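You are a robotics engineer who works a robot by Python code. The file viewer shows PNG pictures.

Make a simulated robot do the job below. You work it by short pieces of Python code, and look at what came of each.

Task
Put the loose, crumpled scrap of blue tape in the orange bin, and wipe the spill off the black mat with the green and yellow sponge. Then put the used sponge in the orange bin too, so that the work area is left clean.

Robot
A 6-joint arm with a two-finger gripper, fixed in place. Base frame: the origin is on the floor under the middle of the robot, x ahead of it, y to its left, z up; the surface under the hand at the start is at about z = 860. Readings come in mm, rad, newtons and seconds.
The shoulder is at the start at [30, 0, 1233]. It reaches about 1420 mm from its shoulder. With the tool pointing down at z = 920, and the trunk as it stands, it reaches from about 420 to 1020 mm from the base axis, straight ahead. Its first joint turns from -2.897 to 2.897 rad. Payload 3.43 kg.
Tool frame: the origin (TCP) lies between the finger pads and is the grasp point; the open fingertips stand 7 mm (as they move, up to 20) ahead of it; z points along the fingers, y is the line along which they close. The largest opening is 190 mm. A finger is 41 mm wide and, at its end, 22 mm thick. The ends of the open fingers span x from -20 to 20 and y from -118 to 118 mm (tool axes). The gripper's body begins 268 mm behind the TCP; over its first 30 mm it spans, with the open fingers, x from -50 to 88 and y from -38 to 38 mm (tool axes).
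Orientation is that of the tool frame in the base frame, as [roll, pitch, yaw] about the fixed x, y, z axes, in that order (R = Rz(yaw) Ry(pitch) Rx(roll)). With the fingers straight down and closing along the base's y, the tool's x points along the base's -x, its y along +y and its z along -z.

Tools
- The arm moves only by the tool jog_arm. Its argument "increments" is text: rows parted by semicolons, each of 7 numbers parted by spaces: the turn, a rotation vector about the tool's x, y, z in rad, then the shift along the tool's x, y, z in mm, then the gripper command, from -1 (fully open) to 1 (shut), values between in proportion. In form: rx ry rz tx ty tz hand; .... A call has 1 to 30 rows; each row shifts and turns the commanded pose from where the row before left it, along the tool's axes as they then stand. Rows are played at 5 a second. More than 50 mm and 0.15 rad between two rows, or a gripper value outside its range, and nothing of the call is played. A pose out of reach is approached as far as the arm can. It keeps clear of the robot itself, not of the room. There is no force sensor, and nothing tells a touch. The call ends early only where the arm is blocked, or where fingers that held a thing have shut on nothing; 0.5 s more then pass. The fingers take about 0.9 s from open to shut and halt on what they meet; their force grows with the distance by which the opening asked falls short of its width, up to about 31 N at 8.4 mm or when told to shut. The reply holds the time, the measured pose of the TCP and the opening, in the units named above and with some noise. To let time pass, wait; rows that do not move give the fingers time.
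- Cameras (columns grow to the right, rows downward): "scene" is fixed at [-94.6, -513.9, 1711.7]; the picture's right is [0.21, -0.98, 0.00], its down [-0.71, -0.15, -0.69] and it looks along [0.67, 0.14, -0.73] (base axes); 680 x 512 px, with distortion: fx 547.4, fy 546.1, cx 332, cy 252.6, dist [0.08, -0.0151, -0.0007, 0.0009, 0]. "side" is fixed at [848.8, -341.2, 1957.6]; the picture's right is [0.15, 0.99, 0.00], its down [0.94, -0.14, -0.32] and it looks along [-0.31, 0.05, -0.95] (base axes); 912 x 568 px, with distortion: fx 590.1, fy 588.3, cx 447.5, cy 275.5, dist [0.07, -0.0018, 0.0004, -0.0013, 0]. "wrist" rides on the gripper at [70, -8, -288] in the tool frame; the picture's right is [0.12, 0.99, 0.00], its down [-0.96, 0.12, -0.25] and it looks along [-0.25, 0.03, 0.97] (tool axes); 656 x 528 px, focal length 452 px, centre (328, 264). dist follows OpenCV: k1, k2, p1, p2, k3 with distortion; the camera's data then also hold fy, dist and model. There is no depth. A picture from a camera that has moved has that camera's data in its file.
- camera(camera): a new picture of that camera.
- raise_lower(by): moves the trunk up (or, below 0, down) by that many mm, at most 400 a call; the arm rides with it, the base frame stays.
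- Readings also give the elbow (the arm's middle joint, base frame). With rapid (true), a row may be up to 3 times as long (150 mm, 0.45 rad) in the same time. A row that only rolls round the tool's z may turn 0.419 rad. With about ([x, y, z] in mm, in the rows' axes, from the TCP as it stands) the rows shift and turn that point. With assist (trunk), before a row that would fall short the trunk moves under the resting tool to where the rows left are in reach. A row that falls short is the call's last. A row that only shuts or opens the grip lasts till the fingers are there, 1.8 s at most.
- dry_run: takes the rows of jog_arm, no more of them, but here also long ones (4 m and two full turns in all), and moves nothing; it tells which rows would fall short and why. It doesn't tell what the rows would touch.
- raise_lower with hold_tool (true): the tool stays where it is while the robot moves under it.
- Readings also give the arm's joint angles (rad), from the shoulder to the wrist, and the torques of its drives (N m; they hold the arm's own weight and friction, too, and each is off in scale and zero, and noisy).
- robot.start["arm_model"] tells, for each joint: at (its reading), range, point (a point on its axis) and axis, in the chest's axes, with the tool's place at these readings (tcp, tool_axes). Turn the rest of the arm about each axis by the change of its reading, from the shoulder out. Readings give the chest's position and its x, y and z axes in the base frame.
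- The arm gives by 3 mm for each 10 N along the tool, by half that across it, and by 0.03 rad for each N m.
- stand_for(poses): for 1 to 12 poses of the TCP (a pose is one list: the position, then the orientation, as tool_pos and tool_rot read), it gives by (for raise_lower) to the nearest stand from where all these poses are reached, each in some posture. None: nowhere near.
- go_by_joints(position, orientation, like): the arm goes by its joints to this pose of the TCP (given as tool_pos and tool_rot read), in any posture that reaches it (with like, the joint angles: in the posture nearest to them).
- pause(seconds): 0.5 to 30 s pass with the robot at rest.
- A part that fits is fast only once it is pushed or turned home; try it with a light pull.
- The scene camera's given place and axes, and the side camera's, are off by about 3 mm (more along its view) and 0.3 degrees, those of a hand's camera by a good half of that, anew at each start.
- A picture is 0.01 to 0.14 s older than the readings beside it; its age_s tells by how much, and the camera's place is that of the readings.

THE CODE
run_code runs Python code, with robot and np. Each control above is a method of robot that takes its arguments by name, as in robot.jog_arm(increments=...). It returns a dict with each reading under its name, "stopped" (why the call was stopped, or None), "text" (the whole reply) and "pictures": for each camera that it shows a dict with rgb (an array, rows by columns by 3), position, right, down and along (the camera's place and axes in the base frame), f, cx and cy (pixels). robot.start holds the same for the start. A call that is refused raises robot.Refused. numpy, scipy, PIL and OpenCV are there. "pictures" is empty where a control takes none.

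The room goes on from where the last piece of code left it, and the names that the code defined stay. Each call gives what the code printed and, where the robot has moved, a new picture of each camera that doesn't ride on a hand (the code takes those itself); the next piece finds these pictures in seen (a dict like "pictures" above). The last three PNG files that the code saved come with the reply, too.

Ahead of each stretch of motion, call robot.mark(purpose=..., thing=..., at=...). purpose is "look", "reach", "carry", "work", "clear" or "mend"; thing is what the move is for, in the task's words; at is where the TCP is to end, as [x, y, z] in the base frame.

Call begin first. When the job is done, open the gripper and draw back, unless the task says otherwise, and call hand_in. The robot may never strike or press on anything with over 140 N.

Request:
begin()

```text
The code runs in /workdir/runs/start0.
t: 0.0
tool_pos: [606.8, -275.0, 1181.7]
tool_rot: [3.141, 0.0, 3.141]
opening: 190.0
joint angles: [0.447, 0.346, 0.0, 1.698, 0.0, 1.098, -0.447]
joint torques: [0.76, -35.86, 3.32, -14.43, -0.29, -1.03, -0.14]
elbow: [241.1, -99.1, 1756.3]
trunk travel left (down, up): [-210.0, 230.0]
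chest position: [0.5, -0.7, 1231.0]
chest axes: [[1.0, -0.0001, -0.0007], [0.0001, 1.0, 0.0], [0.0007, 0.0, 1.0]]
at 0 s; pictures: scene, side
```

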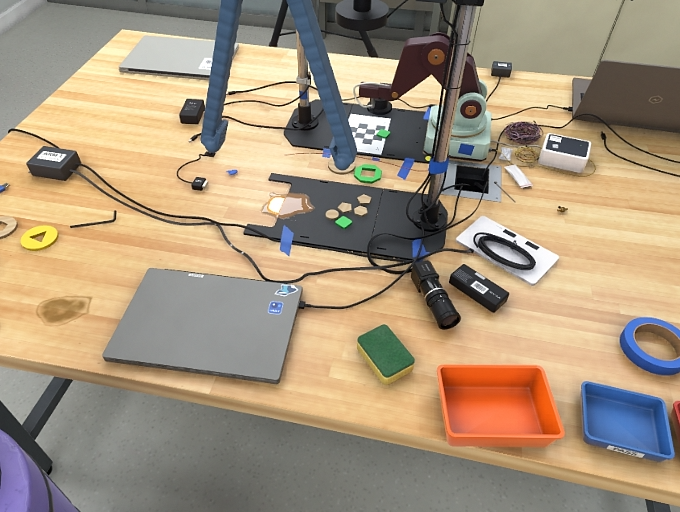

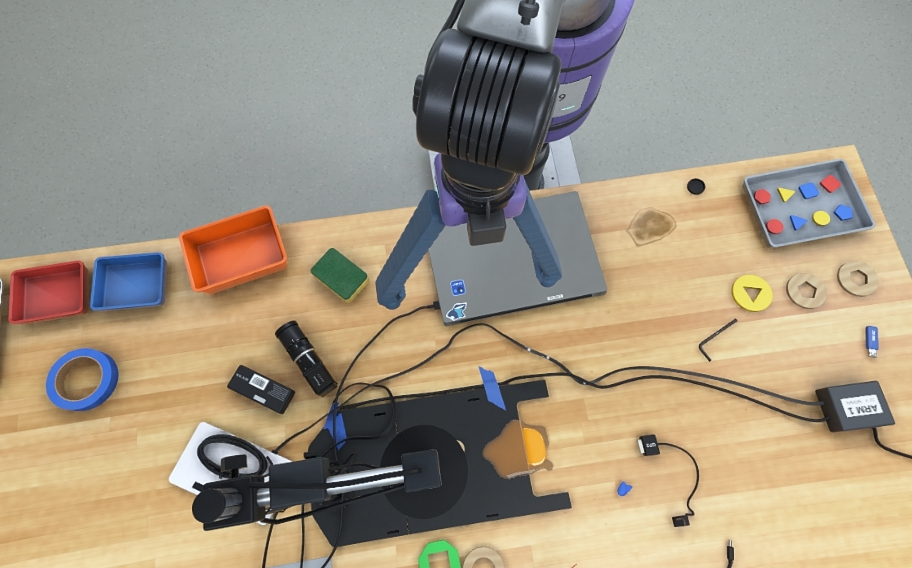

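```python
import numpy as np, cv2
from PIL import Image
print(robot.start.keys())
print(robot.start['arm_model'])
P={}
for c in ['scene','side','wrist']:
    r=robot.camera(camera=c)
    P[c]=r['pictures'][c]
    print(c,{k:v for k,v in P[c].items() if k!='rgb'})
def crop(p,x0,y0,x1,y1,s,name):
    im=Image.fromarray(p['rgb'][y0:y1,x0:x1]).resize(((x1-x0)*s,(y1-y0)*s),Image.BICUBIC); im.save(name)
crop(P['scene'],200,130,460,290,5,'a.png')
crop(P['side'],400,350,720,568,4,'b.png')
crop(P['wrist'],0,0,656,528,2,'c.png')
```

```text
dict_keys(['stopped', 'text', 't', 'tool_pos', 'tool_rot', 'opening', 'joint angles', 'joint torques', 'elbow', 'trunk travel left (down, up)', 'chest position', 'chest axes', 'pictures', 'arm_model'])
{'at': [0.44646, 0.3461, 0.0, 1.69751, 0.0, 1.09799, -0.44646], 'range': [[-2.86234, 2.86234], [-1.46608, 2.05949], [0.0, 0.0], [0.03491, 2.56563], [-2.86234, 2.86234], [-2.00713, 2.00713], [-3.00197, 3.00197]], 'point': [[29.3, 0.0, -176.5], [29.2, 0.0, 1.5], [81.4, -25.0, 162.4], [241.4, -101.7, 522.6], [370.4, -163.4, 500.1], [605.3, -275.8, 367.1], [605.3, -275.8, 297.1]], 'axis': [[0.0007, 0.0, -1.0], [0.4317, 0.902, 0.0003], [0.0, 0.0, 0.0], [0.4317, 0.902, 0.0003], [0.8034, -0.3844, -0.4548], [0.4317, 0.902, 0.0002], [0.0007, -0.0001, -1.0]], 'slides': [False, False, False, False, False, False, False], 'tcp': [605.6, -275.9, -47.9], 'tool_axes': [[-1.0, 0.0, -0.0007], [0.0, 1.0, -0.0001], [0.0007, -0.0001, -1.0]]}
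scene {'position': array([ -94.6, -513.9, 1711.7]), 'right': array([ 0.2067, -0.9784,  0.    ]), 'down': array([-0.7108, -0.1502, -0.6872]), 'along': array([ 0.6723,  0.1421, -0.7265]), 'f': 547.4, 'cx': 332.0, 'cy': 252.6, 'fy': 546.1, 'dist': array([ 0.08  , -0.0151, -0.0007,  0.0009,  0.    ]), 'model': 'radial', 'age_s': 0.075}
side {'position': array([ 848.8, -341.2, 1957.6]), 'right': array([0.1488, 0.9889, 0.    ]), 'down': array([ 0.9379, -0.1411, -0.317 ]), 'along': array([-0.3134,  0.0472, -0.9484]), 'f': 590.1, 'cx': 447.5, 'cy': 275.5, 'fy': 588.3, 'dist': array([ 0.07  , -0.0018,  0.0004, -0.0013,  0.    ]), 'model': 'radial', 'age_s': 0.092}
wrist {'position': array([ 538.8, -284.7, 1465.5]), 'right': array([-1.211e-01,  9.927e-01,  6.000e-04]), 'down': array([0.9619, 0.1171, 0.2471]), 'along': array([ 0.2452,  0.0305, -0.9689]), 'f': 451.7, 'cx': 328.0, 'cy': 264.0, 'age_s': 0.048}
at 0 s; pictures: a.png, b.png, c.png
```

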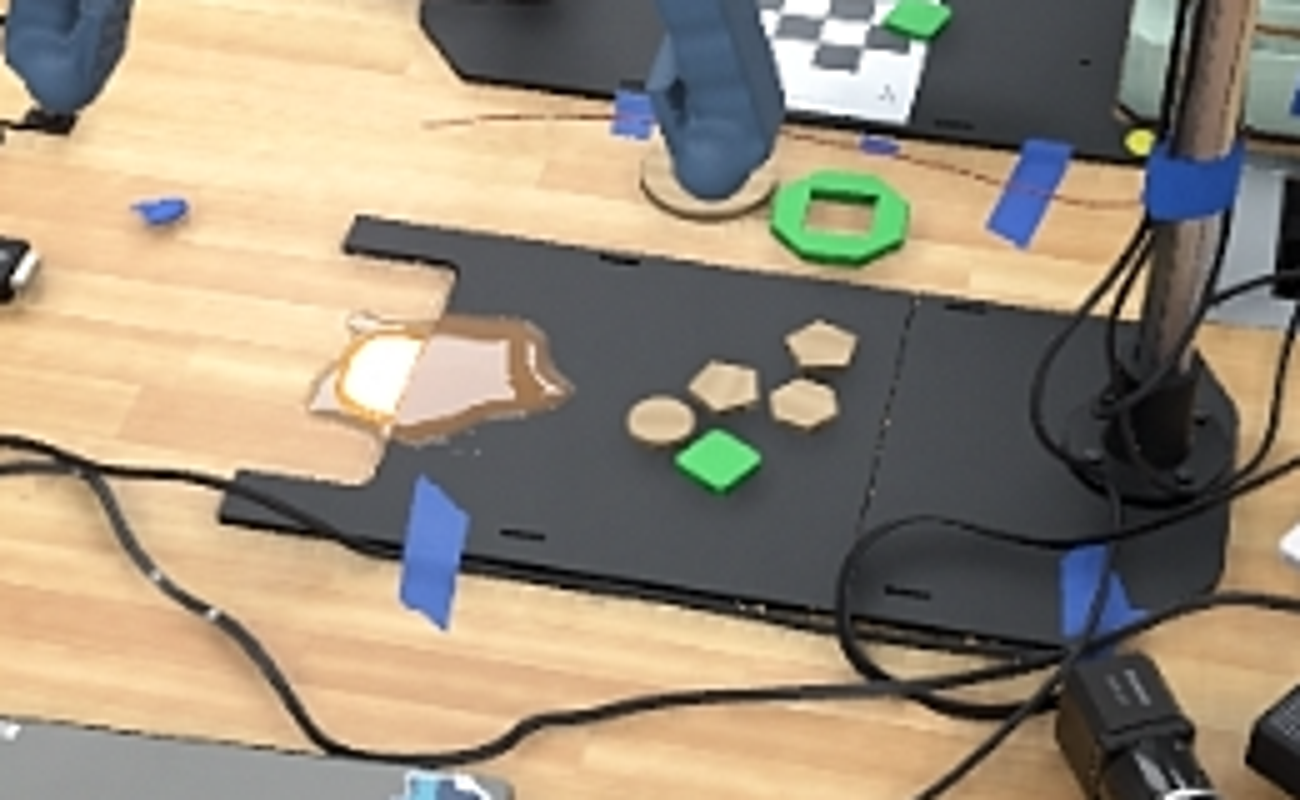

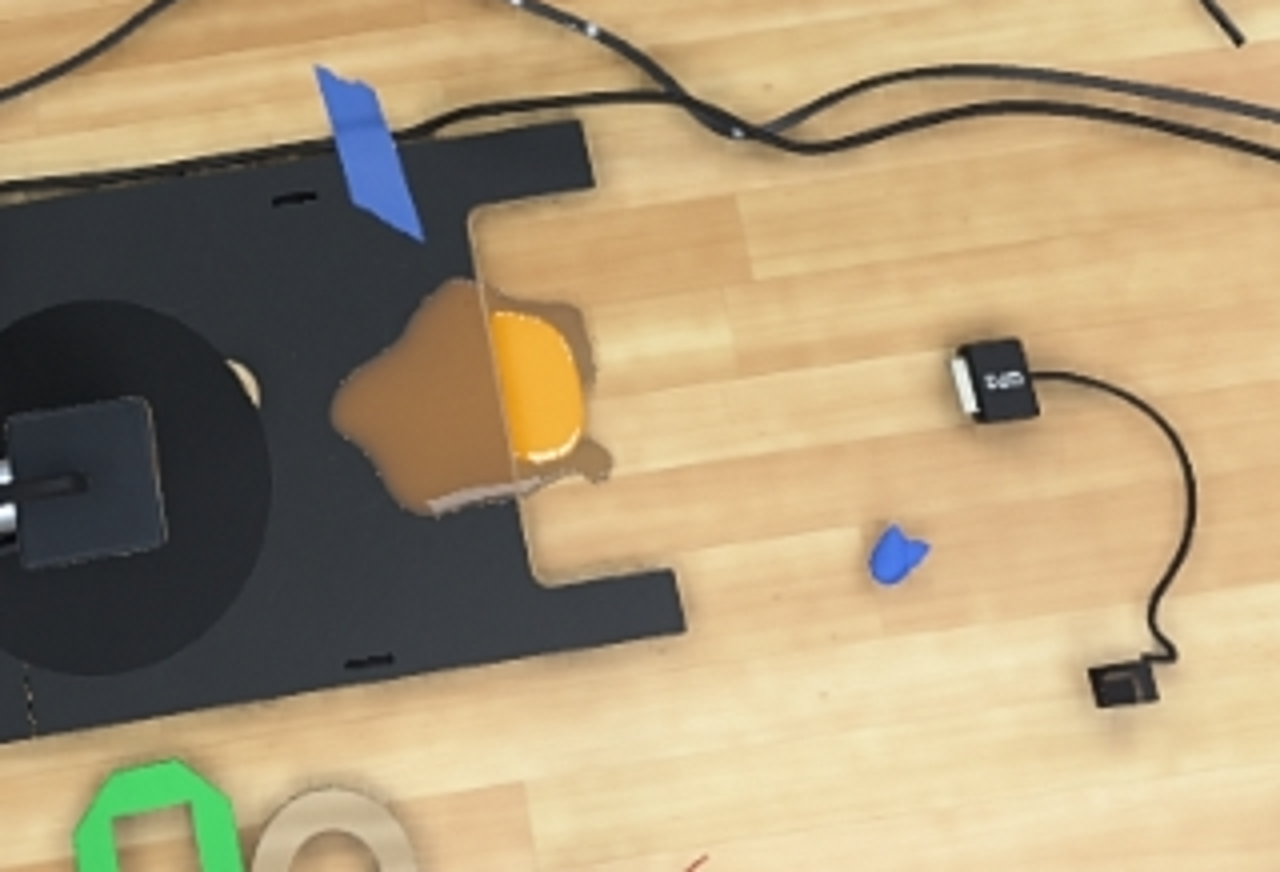

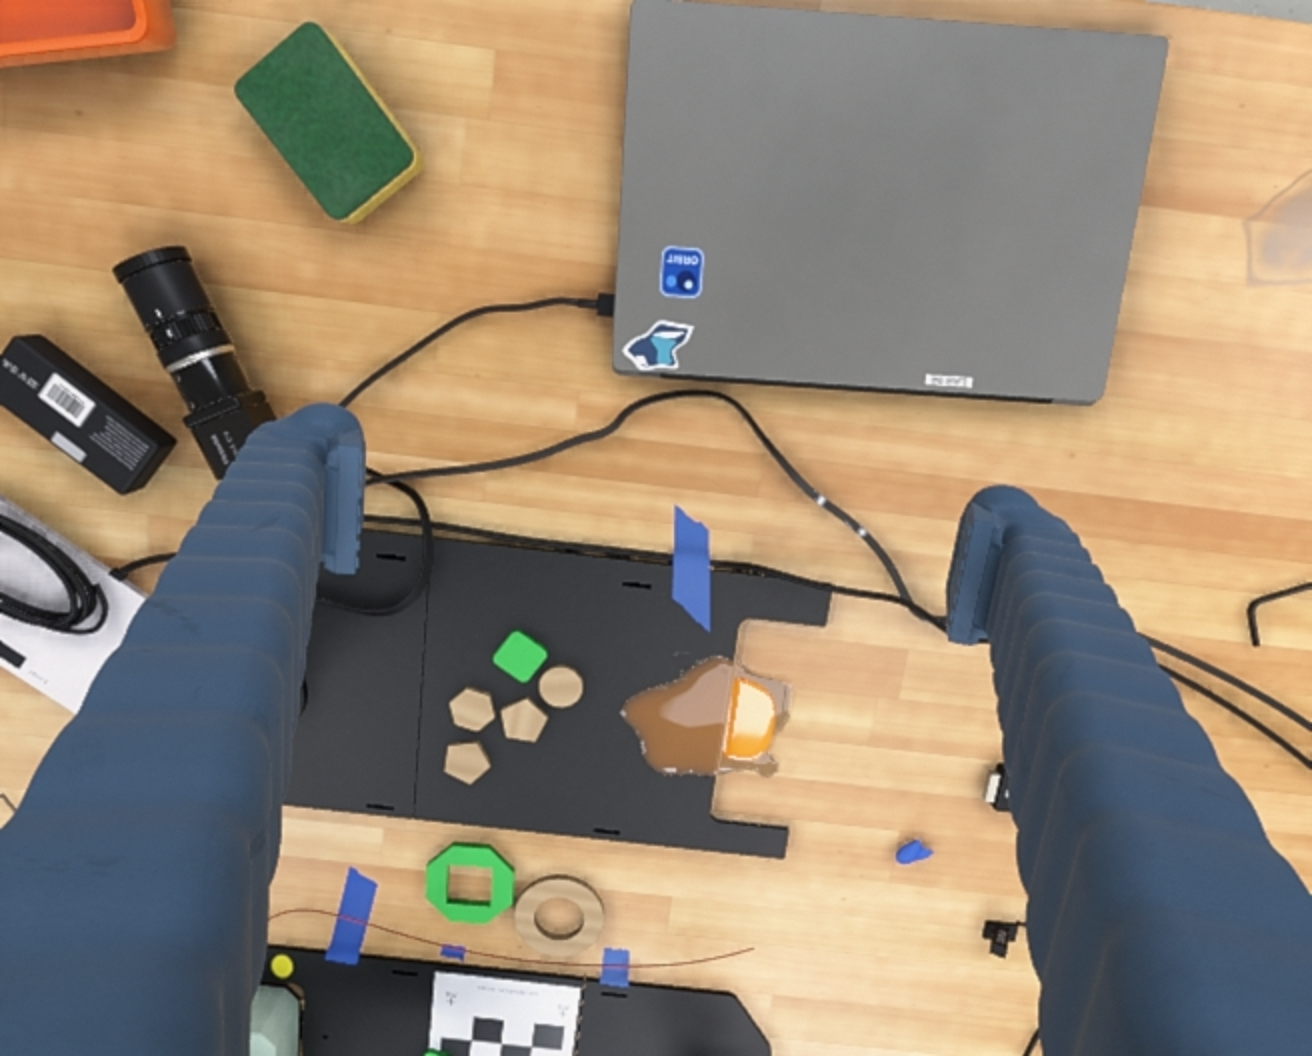

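```python
from PIL import ImageDraw
from scipy.spatial.transform import Rotation as Rot
def Kd(p):
    K=np.array([[p['f'],0,p['cx']],[0,p.get('fy',p['f']),p['cy']],[0,0,1]],float)
    return K,np.array(p.get('dist',np.zeros(5)),float)
def ray(p,u,v):
    K,d=Kd(p)
    x,y=cv2.undistortPoints(np.array([[[u,v]]],float),K,d)[0,0]
    r=p['right']*x+p['down']*y+p['along']
    return np.array(p['position'],float),r/np.linalg.norm(r)
def onz(p,u,v,z):
    o,r=ray(p,u,v); return o+r*(z-o[2])/r[2]
def proj(p,X):
    X=np.atleast_2d(X)-p['position']
    c=np.stack([X@p['right'],X@p['down'],X@p['along']],1)
    K,d=Kd(p)
    return cv2.projectPoints(c,np.zeros(3),np.zeros(3),K,d)[0][:,0]
def tri(obs):
    A=np.zeros((3,3));b=np.zeros(3);rs=[]
    for p,u,v in obs:
        o,r=ray(p,u,v);M=np.eye(3)-np.outer(r,r);A+=M;b+=M@o;rs.append((o,M))
    X=np.linalg.solve(A,b)
    return X.round(1),[round(float(np.linalg.norm(M@(X-o))),1) for o,M in rs]
def gcrop(p,x0,y0,x1,y1,s,name,step=10):
    im=Image.fromarray(p['rgb'][y0:y1,x0:x1]).resize(((x1-x0)*s,(y1-y0)*s),Image.BICUBIC)
    d=ImageDraw.Draw(im)
    for x in range((x0//step+1)*step,x1,step):
        X=(x-x0+.5)*s; d.line([X,0,X,8],fill='red'); d.text((X-8,9),str(x),fill='red')
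    for y in range((y0//step+1)*step,y1,step):
        Y=(y-y0+.5)*s; d.line([0,Y,8,Y],fill='red'); d.text((9,Y-5),str(y),fill='red')
    for x in range((x0//step+1)*step,x1,step):
        for y in range((y0//step+1)*step,y1,step):
            X=(x-x0+.5)*s;Y=(y-y0+.5)*s; d.ellipse([X-1,Y-1,X+1,Y+1],fill='magenta')
    im.save(name)
def ortho(p,x0,x1,y0,y1,z,s,name=None,step=20):
    # picture: right = +y, down = +x
    xs=np.arange(x0,x1,1/s);ys=np.arange(y0,y1,1/s)
    G=np.stack(np.meshgrid(xs,ys,indexing='ij'),-1).reshape(-1,2)
    uv=proj(p,np.c_[G,np.full(len(G),z)]).reshape(len(xs),len(ys),2).astype(np.float32)
    a=cv2.remap(p['rgb'],uv[...,0],uv[...,1],cv2.INTER_CUBIC)
    im=Image.fromarray(a);d=ImageDraw.Draw(im)
    for x in range(int(np.ceil(x0/step))*step,x1,step):
        d.text((2,(x-x0)*s-5),str(x),fill='red')
        for y in range(int(np.ceil(y0/step))*step,y1,step):
            X=(y-y0)*s;Y=(x-x0)*s; d.ellipse([X-1,Y-1,X+1,Y+1],fill='magenta')
    for y in range(int(np.ceil(y0/step))*step,y1,step):
        d.text(((y-y0)*s-10,2),str(y),fill='red')
    if name: im.save(name)
    return im
S,D,W=P['scene'],P['side'],P['wrist']
gcrop(S,260,0,520,250,4,'a.png',20)
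gcrop(D,160,380,500,568,4,'b.png',20)
ortho(W,300,950,-700,50,860,1.6,'c.png',50)
```

```text
at 0 s; pictures: a.png, b.png, c.png
```

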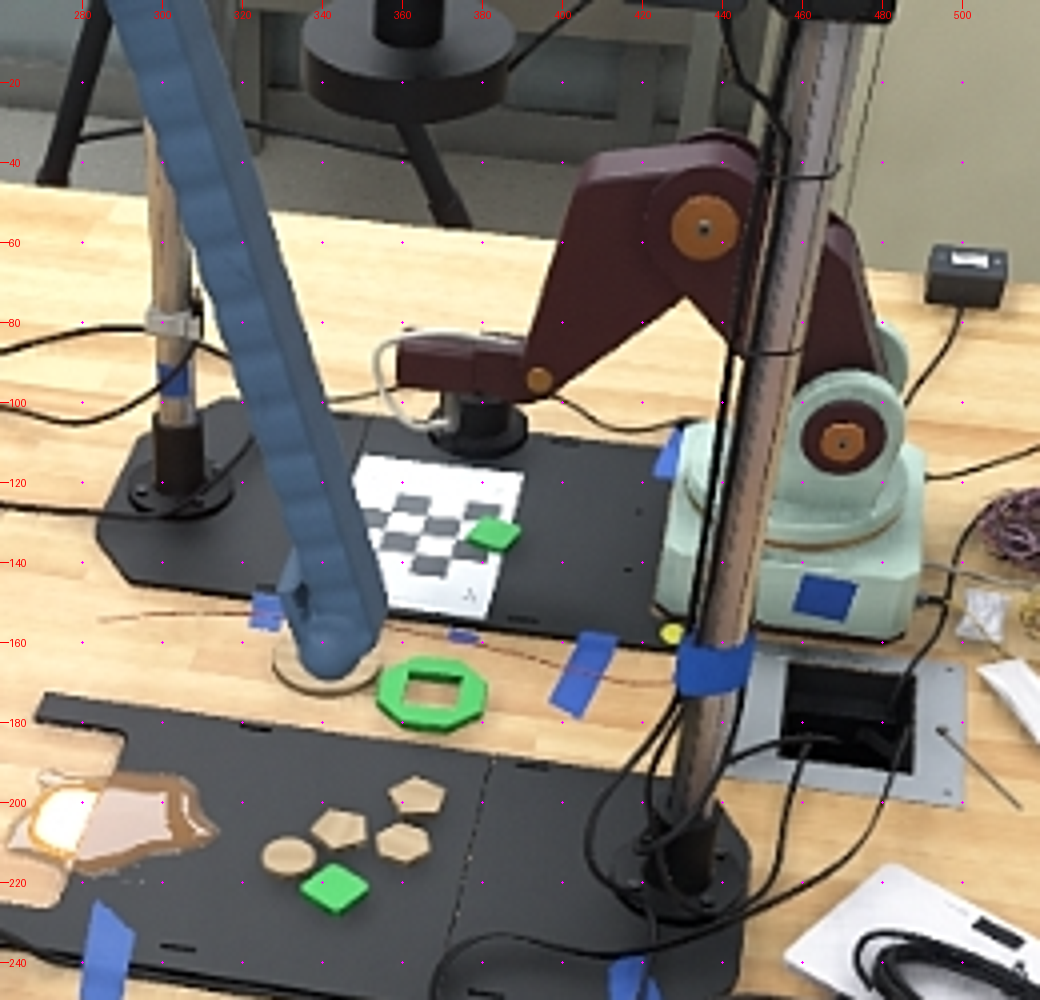

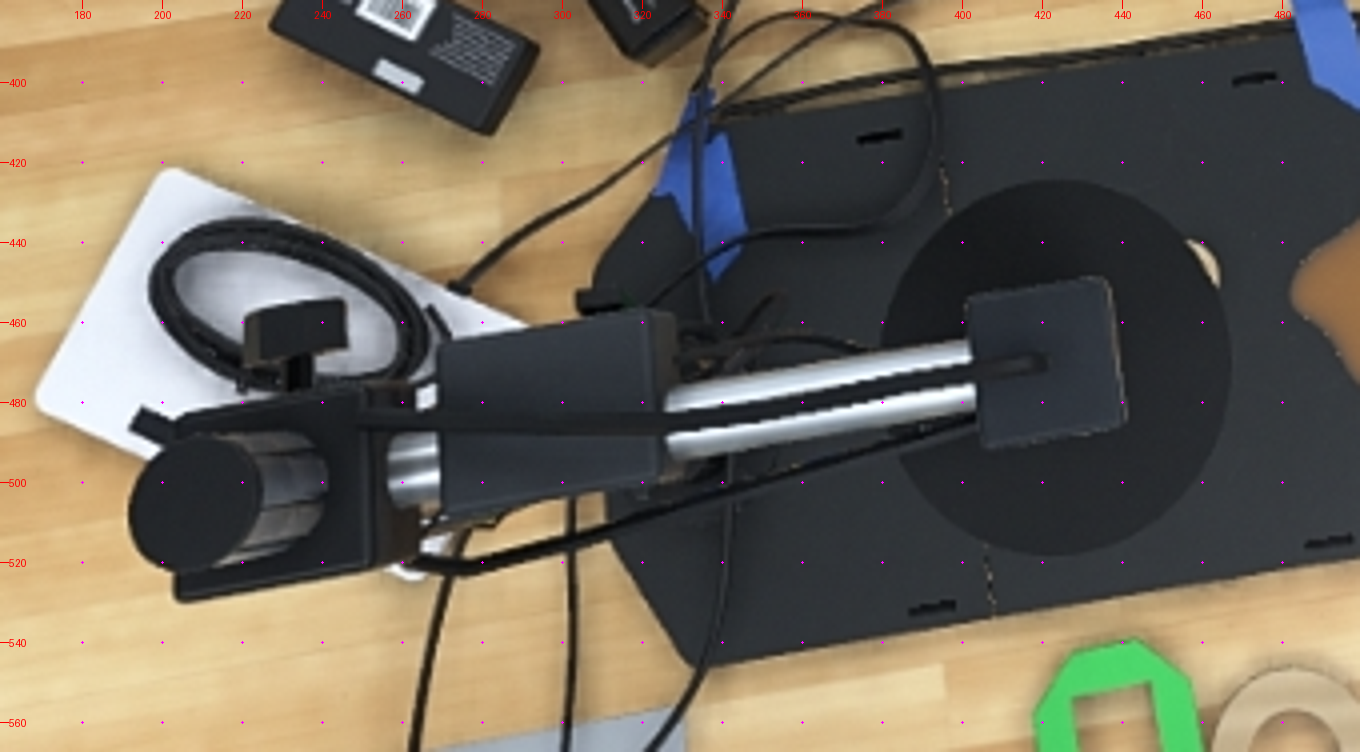

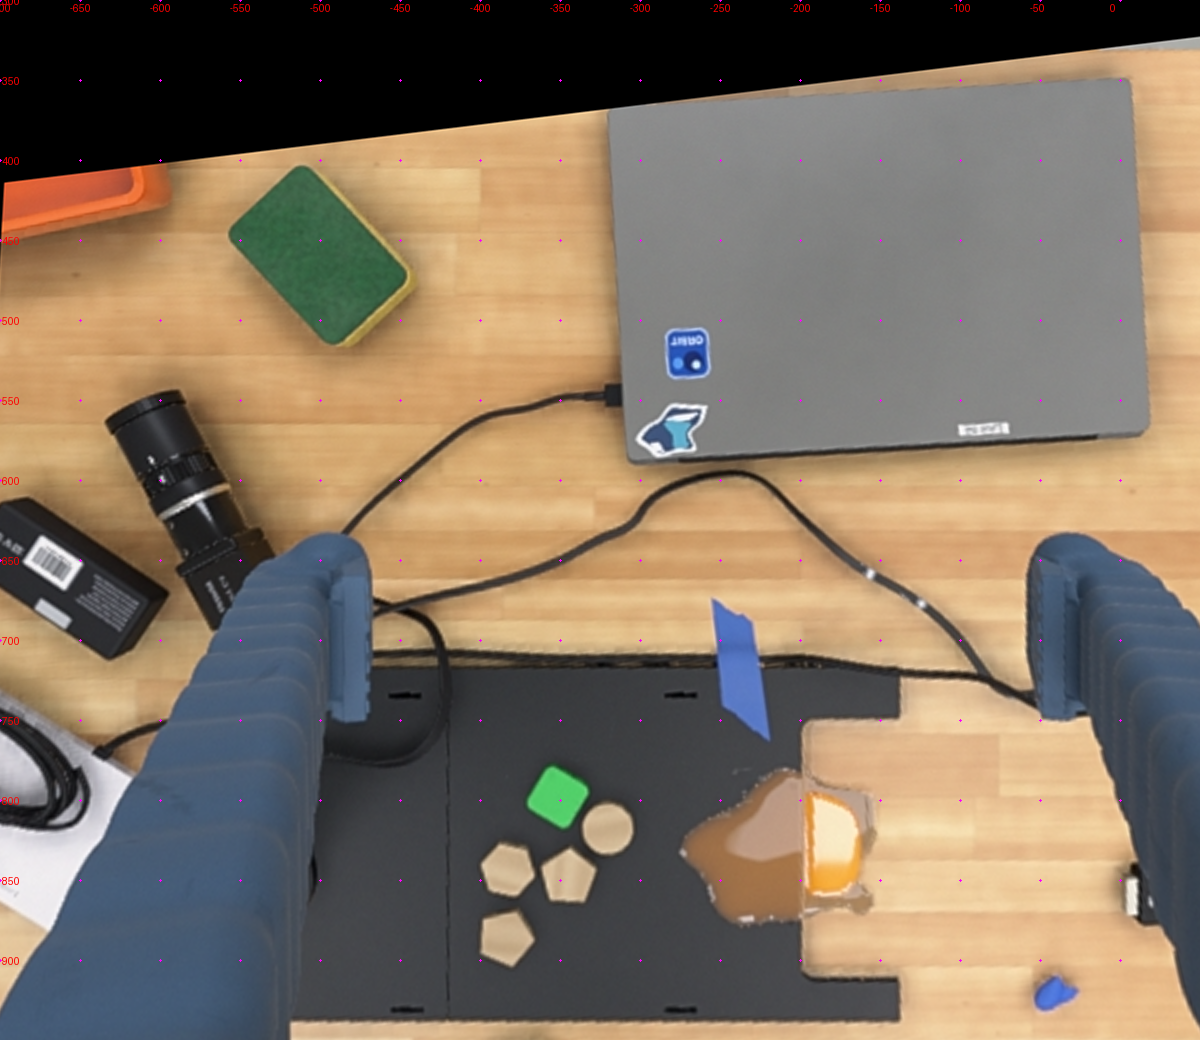

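```python
ims=[ortho(p,660,980,-420,60,860,2.6,n,20) for p,n in zip([S,D,W],['a.png','b.png','c.png'])]
# ring light: top centre
print('ring top',tri([(S,361.5,10),(D,423,471)]))
for z in [1200,1230,1260]:
    print(z,onz(S,361.5,10,z),onz(S,335,11,z),onz(S,388,11,z),onz(D,423,471,z),onz(D,467,468,z),onz(D,423,424,z))
print('pole base',onz(S,428,216,865))
```

```text
ring top (array([ 842.5, -366.3, 1310. ]), [0.5, 0.5])
1200 [1099.36411607 -326.48765454 1200.        ] [1083.04684681 -271.411086   1200.        ] [1105.55449286 -383.22835827 1200.        ] [ 841.34040106 -369.90695103 1200.        ] [ 845.94425523 -316.73359643 1200.        ] [ 786.93140945 -362.58529753 1200.        ]
1230 [1029.36426561 -337.47528473 1230.        ] [1014.00364688 -285.62775088 1230.        ] [1035.19171236 -390.88938866 1230.        ] [ 841.63579173 -368.77019215 1230.        ] [ 846.0573391 -317.702435  1230.       ] [ 789.38132724 -361.73846684 1230.        ]
1260 [ 959.36441515 -348.46291491 1260.        ] [ 944.96044695 -299.84441577 1260.        ] [ 964.82893185 -398.55041905 1260.        ] [ 841.93118239 -367.63343326 1260.        ] [ 846.17042298 -318.67127358 1260.        ] [ 791.83124503 -360.89163616 1260.        ]
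pole base [ 845.76472711 -537.38638553  865.        ]
at 0 s; pictures: a.png, b.png, c.png
```

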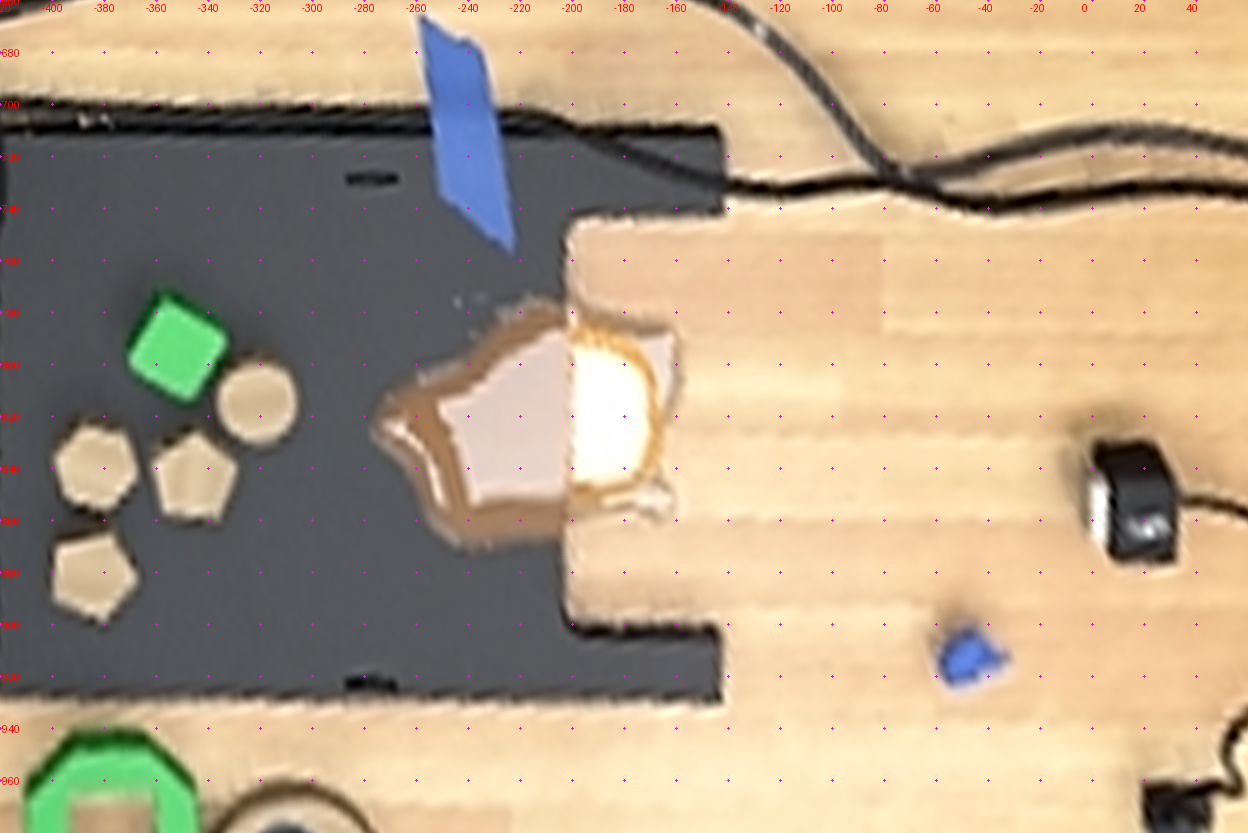

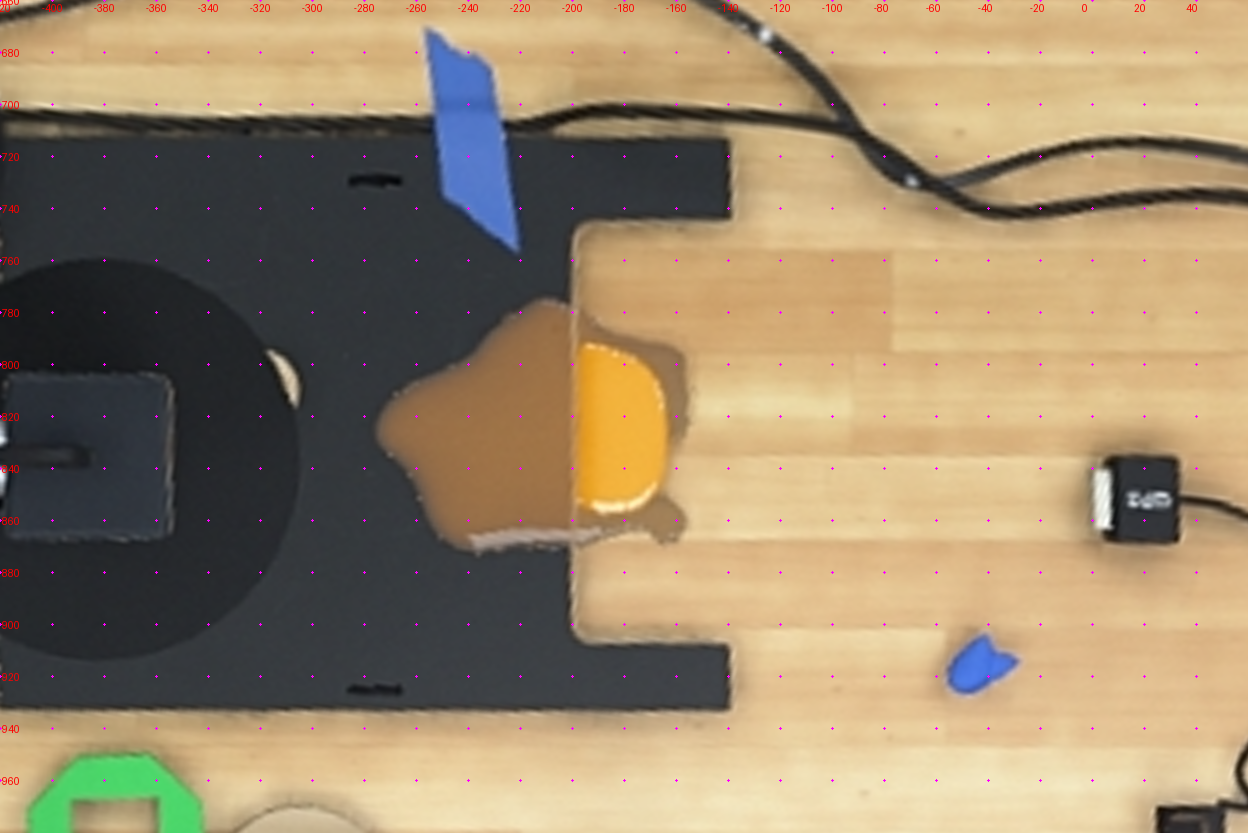

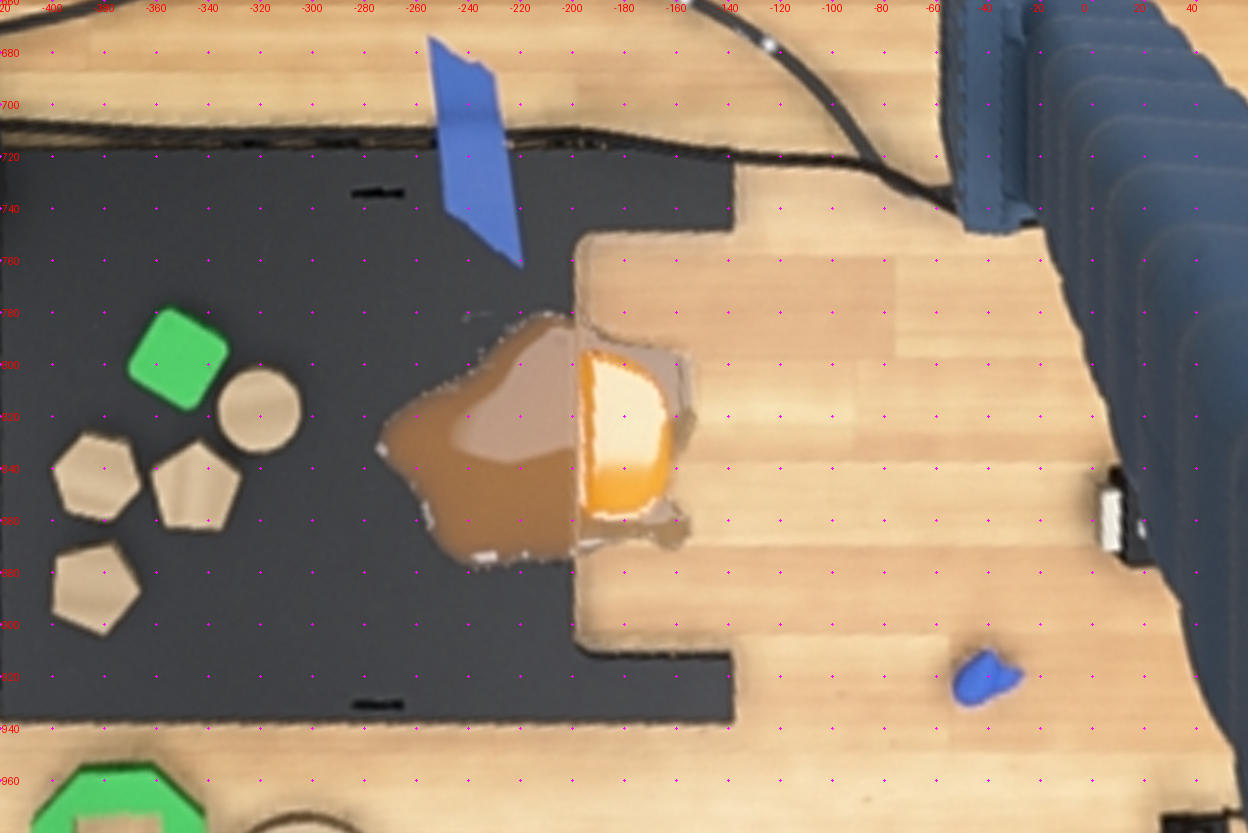

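```python
gcrop(S,340,310,580,460,5,'a.png',10)
gcrop(D,170,190,430,320,5,'b.png',10)
a=Image.fromarray(S['rgb'][100:180,190:240]).resize((500,800),Image.BICUBIC)
b=Image.fromarray(S['rgb'][100:180,315:365]).resize((500,800),Image.BICUBIC)
c=Image.fromarray(D['rgb'][195:260,615:690]).resize((450,390),Image.BICUBIC)
d=Image.fromarray(S['rgb'][280:345,25:100]).resize((450,390),Image.BICUBIC)
im=Image.new('RGB',(1450,800));im.paste(a,(0,0));im.paste(b,(500,0));im.paste(c,(1000,0));im.paste(d,(1000,400));im.save('c.png')
```

```text
at 0 s; pictures: a.png, b.png, c.png
```

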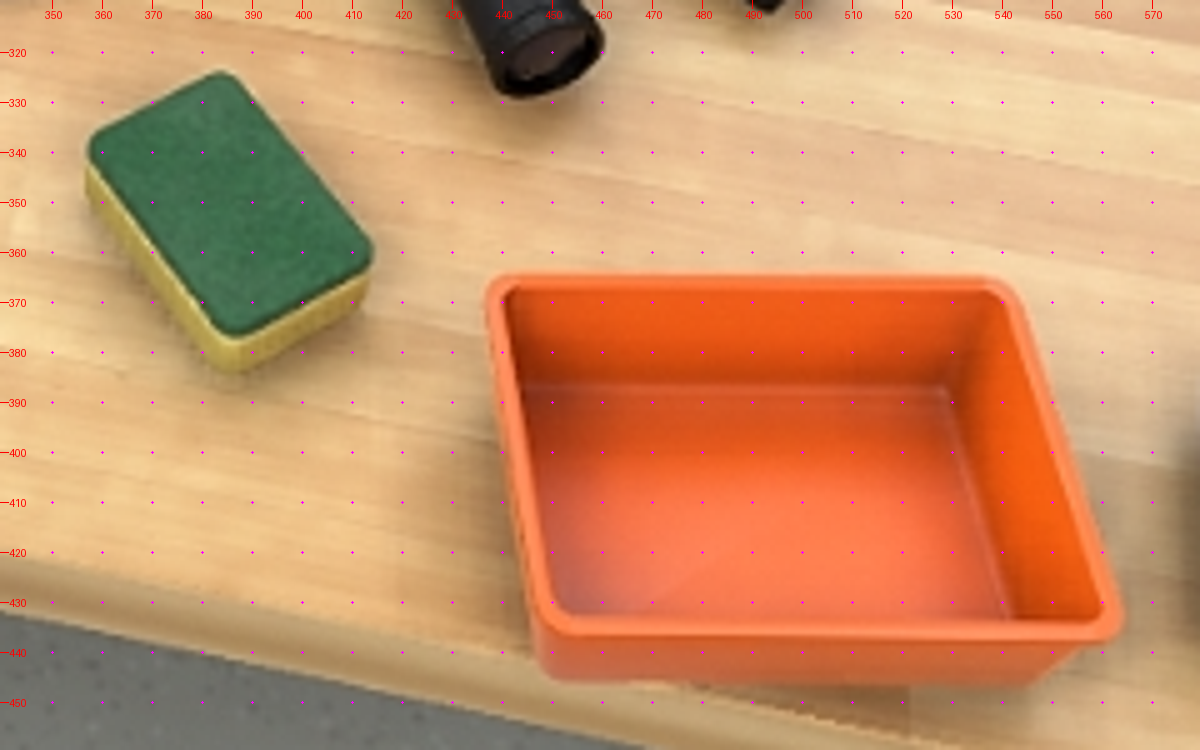

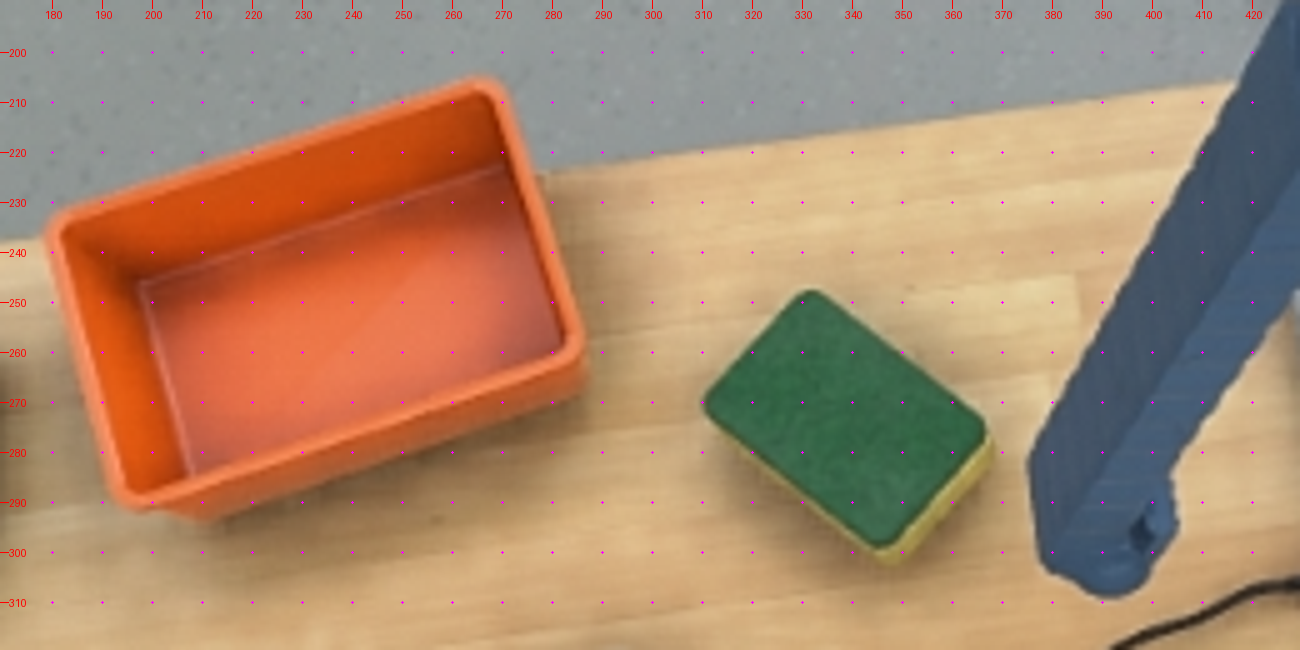

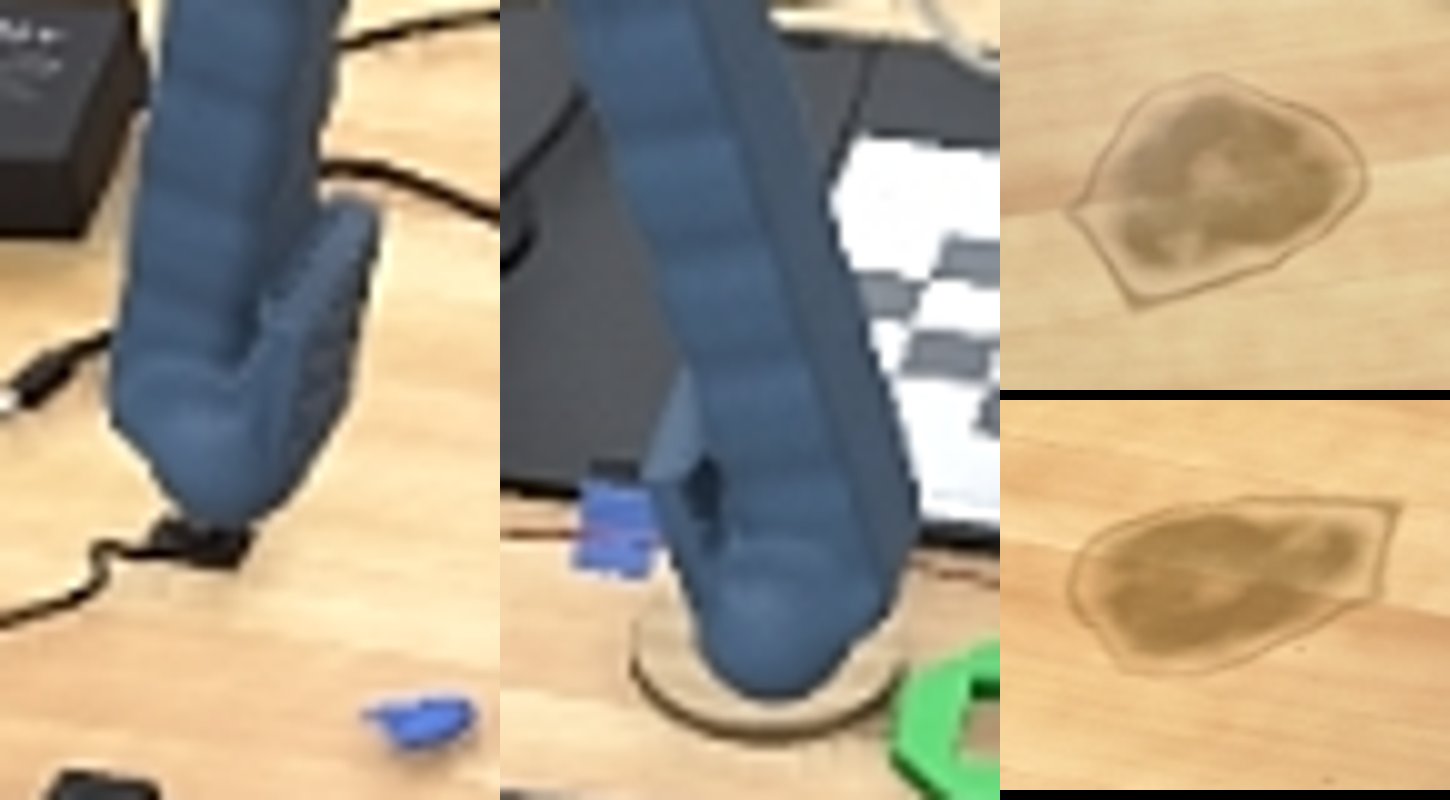

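```python
# bin rim corners (scene, side)
for s,d in [((438.5,366),(285,261.5)),((541.5,366),(194,290.5)),((562.5,436),(180,233)),((449.5,435.5),(268,206))]:
    print('bin',tri([(S,*s),(D,*d)]))
print('bin floor',onz(S,528.5,387,862),onz(D,197.5,247,862))
def greenmask(p,box):
    x0,y0,x1,y1=box
    a=cv2.resize(p['rgb'][y0:y1,x0:x1],None,fx=6,fy=6,interpolation=cv2.INTER_CUBIC).astype(int)
    m=((a[...,1]-a[...,0])>8)&(a[...,0]<135)
    cs,_=cv2.findContours(m.astype(np.uint8),cv2.RETR_EXTERNAL,cv2.CHAIN_APPROX_NONE)
    c=max(cs,key=cv2.contourArea)[:,0].astype(float)
    return (c+.5)/6-.5+[x0,y0]
G={'S':(S,greenmask(S,(345,315,425,395))),'D':(D,greenmask(D,(300,240,374,310))),'W':(W,greenmask(W,(105,0,220,120)))}
for z in [880,885,890,895]:
    for k,(p,c) in G.items():
        q=np.array([onz(p,u,v,z)[:2] for u,v in c[::4]],np.float32)
        r=cv2.minAreaRect(q);print(z,k,np.round(r[0],1),np.round(r[1],1),round(r[2],1))
# table-plane offsets between views
def patch(p,x0,x1,y0,y1,z,s=1.5):
    xs=np.arange(x0,x1,1/s);ys=np.arange(y0,y1,1/s)
    Gd=np.stack(np.meshgrid(xs,ys,indexing='ij'),-1).reshape(-1,2)
    uv=proj(p,np.c_[Gd,np.full(len(Gd),z)]).reshape(len(xs),len(ys),2).astype(np.float32)
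    return cv2.remap(p['rgb'],uv[...,0],uv[...,1],cv2.INTER_CUBIC)
def o2px(p,x,y,z=860): return tuple(proj(p,[x,y,z])[0])
def T3(a,b,c):
    f=lambda q:(660+q[1]/2.6,-420+q[0]/2.6)
    return tri([(S,*o2px(S,*f(a))),(D,*o2px(D,*f(b))),(W,*o2px(W,*f(c)))])
print('slot1',T3((372,179),(375,181),(378,193)))
print('slot2',T3((371,685),(375,690),(378,705)))
print('tape tip mat',T3((514,254),(519,254),(523,269)))
print('tape tip table',T3((420,13),(425,27),(428,36)))
print('plank',T3((884,234),(892,249),(897,256)))
print('scrap',T3((968,657),(977,665),(982,678)))
```

```text
bin (array([ 428.9, -586.4,  908. ]), [0.3, 0.3])
bin (array([ 463. , -751.4,  912. ]), [0.0, 0.0])
bin (array([ 344.7, -774.5,  912.6]), [0.1, 0.1])
bin (array([ 310. , -610.9,  909. ]), [0.2, 0.2])
bin floor [ 450.32320011 -742.55896977  862.        ] [ 355.16251448 -762.95296585  862.        ]
880 S [ 461.3 -493.3] [96.  66.1] 42.9
880 D [ 456.4 -493.8] [96.7 65.7] 43.0
880 W [ 461.7 -494.6] [96.1 65.2] 43.0
885 S [ 458.  -493.4] [95.4 65.7] 42.9
885 D [ 458.2 -493.1] [96.2 65.4] 43.0
885 W [ 462.4 -492.8] [95.3 64.6] 43.0
890 S [ 454.6 -493.5] [94.8 65.3] 42.9
890 D [ 460.  -492.4] [95.8 65.1] 43.0
890 W [ 463.1 -491. ] [94.5 64. ] 43.0
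895 S [ 451.3 -493.6] [94.2 64.9] 42.9
895 D [ 461.9 -491.7] [95.3 64.7] 43.0
895 W [ 463.7 -489.2] [93.6 63.5] 43.0
slot1 (array([ 731.5, -275.6,  859.2]), [1.6, 1.9, 3.0])
slot2 (array([ 927.2, -275.7,  859.7]), [2.4, 1.7, 3.7])
tape tip mat (array([ 759.9, -220.4,  860.2]), [2.3, 2.1, 3.6])
tape tip table (array([ 671.8, -255.9,  854.5]), [1.6, 2.2, 3.3])
plank (array([757.1, -75.4, 855.2]), [2.2, 1.7, 3.4])
scrap (array([917.5, -44.2, 859. ]), [3.0, 1.6, 3.7])
at 0 s; pictures: none, as the robot has not moved
```

```python
from scipy.interpolate import CubicSpline, PchipInterpolator
def Rphi(phi):
    a=np.radians(phi); y=np.array([np.cos(a),np.sin(a),0]); z=np.array([0,0,-1.]); return np.stack([np.cross(y,z),y,z],1)
def g_of(o): return float(np.clip(1-o/95,-1,1))
cmd={'p':np.array(robot.start['tool_pos'],float),'R':Rphi(90),'phi':90.,'o':190.}
def rows_for(seq):
    p,R=cmd['p'].copy(),cmd['R'].copy();out=[]
    for q in seq:
        R2=Rphi(q[3]); rv=Rot.from_matrix(R.T@R2).as_rotvec(); t=R.T@(np.array(q[:3])-p)
        out.append(' '.join(f'{v:.5f}' for v in rv)+' '+' '.join(f'{v:.3f}' for v in t)+f' {g_of(q[4]):.4f}')
        p,R=np.array(q[:3],float),R2
    return '; '.join(out)
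def path(wps,vmax=45,ramp=3,wmax=7.5,start=None):
    st=[*cmd['p'],cmd['phi'],cmd['o']] if start is None else list(start)
    A=np.array([st]+[list(w) for w in wps],float)
    d=np.maximum(np.linalg.norm(np.diff(A[:,:3],axis=0),axis=1),np.abs(np.diff(A[:,3]))*vmax/wmax)
    s=np.r_[0,np.cumsum(d)]
    F=PchipInterpolator(s,A,axis=0)(np.linspace(0,s[-1],600))
    dd=np.maximum(np.linalg.norm(np.diff(F[:,:3],axis=0),axis=1),np.abs(np.diff(F[:,3]))*vmax/wmax)
    L=np.r_[0,np.cumsum(dd)]
    for n in range(1,200):
        w=np.minimum(1,np.minimum(np.arange(n)+.7,np.arange(n)[::-1]+.5)/ramp)
        if w.sum()*vmax>=L[-1]:break
    u=np.cumsum(w)/w.sum()*L[-1]
    return [np.array([np.interp(x,L,F[:,k]) for k in range(5)]) for x in u]
log=[]
def show(r):
    print({k:r[k] for k in ['stopped','t','tool_pos','tool_rot','opening','joint angles','joint torques','chest position']})
def play(seq):
    assert len(seq)<=30,len(seq)
    r=robot.jog_arm(increments=rows_for(seq)); q=seq[-1]
    cmd.update(p=np.array(q[:3],float),R=Rphi(q[3]),phi=float(q[3]),o=float(q[4]))
    log.append(r); show(r); print('cmd',cmd['p'].round(1),cmd['phi'],cmd['o'])
    if r['stopped']: print(r['text'])
    return r
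def dry(seq): print(len(seq),robot.dry_run(increments=rows_for(seq))['text'])
def cam(c): return robot.camera(camera=c)['pictures'][c]
def rpy(phi): return list(Rot.from_matrix(Rphi(phi)).as_euler('xyz'))
print(robot.stand_for(poses=[[918,-43,876,*rpy(50)],[918,-43,1000,*rpy(50)],[387,-681,900,*rpy(101)],[461,-493,885,*rpy(133)],[825,-240,885,*rpy(90)]])['text'])
seq=path([[880,-62,1010,52,60],[918,-43,940,50,55]])
dry(seq)
robot.mark(purpose='reach',thing='crumpled scrap of blue tape',at=[918,-43,878])
r=play(seq)
W1=cam('wrist');S1=cam('scene');D1=cam('side')
crop(W1,0,0,656,528,2,'c.png')
gcrop(S1,170,100,280,200,9,'a.png')
```

```text
by: 0.0
14 every row is in reach
{'stopped': None, 't': 3.9, 'tool_pos': [918.2, -42.8, 941.0], 'tool_rot': [-3.14, -0.002, 2.448], 'opening': 54.9, 'joint angles': [0.049, 0.953, 0.0, 1.122, 0.002, 1.07, 0.646], 'joint torques': [-0.1, -59.43, 4.79, -14.14, -0.35, -1.01, -0.3], 'chest position': [0.9, -0.6, 1231.1]}
cmd [918. -43. 940.] 49.99999999999999 55.0
at 4 s; pictures: scene, side, c.png, a.png
```

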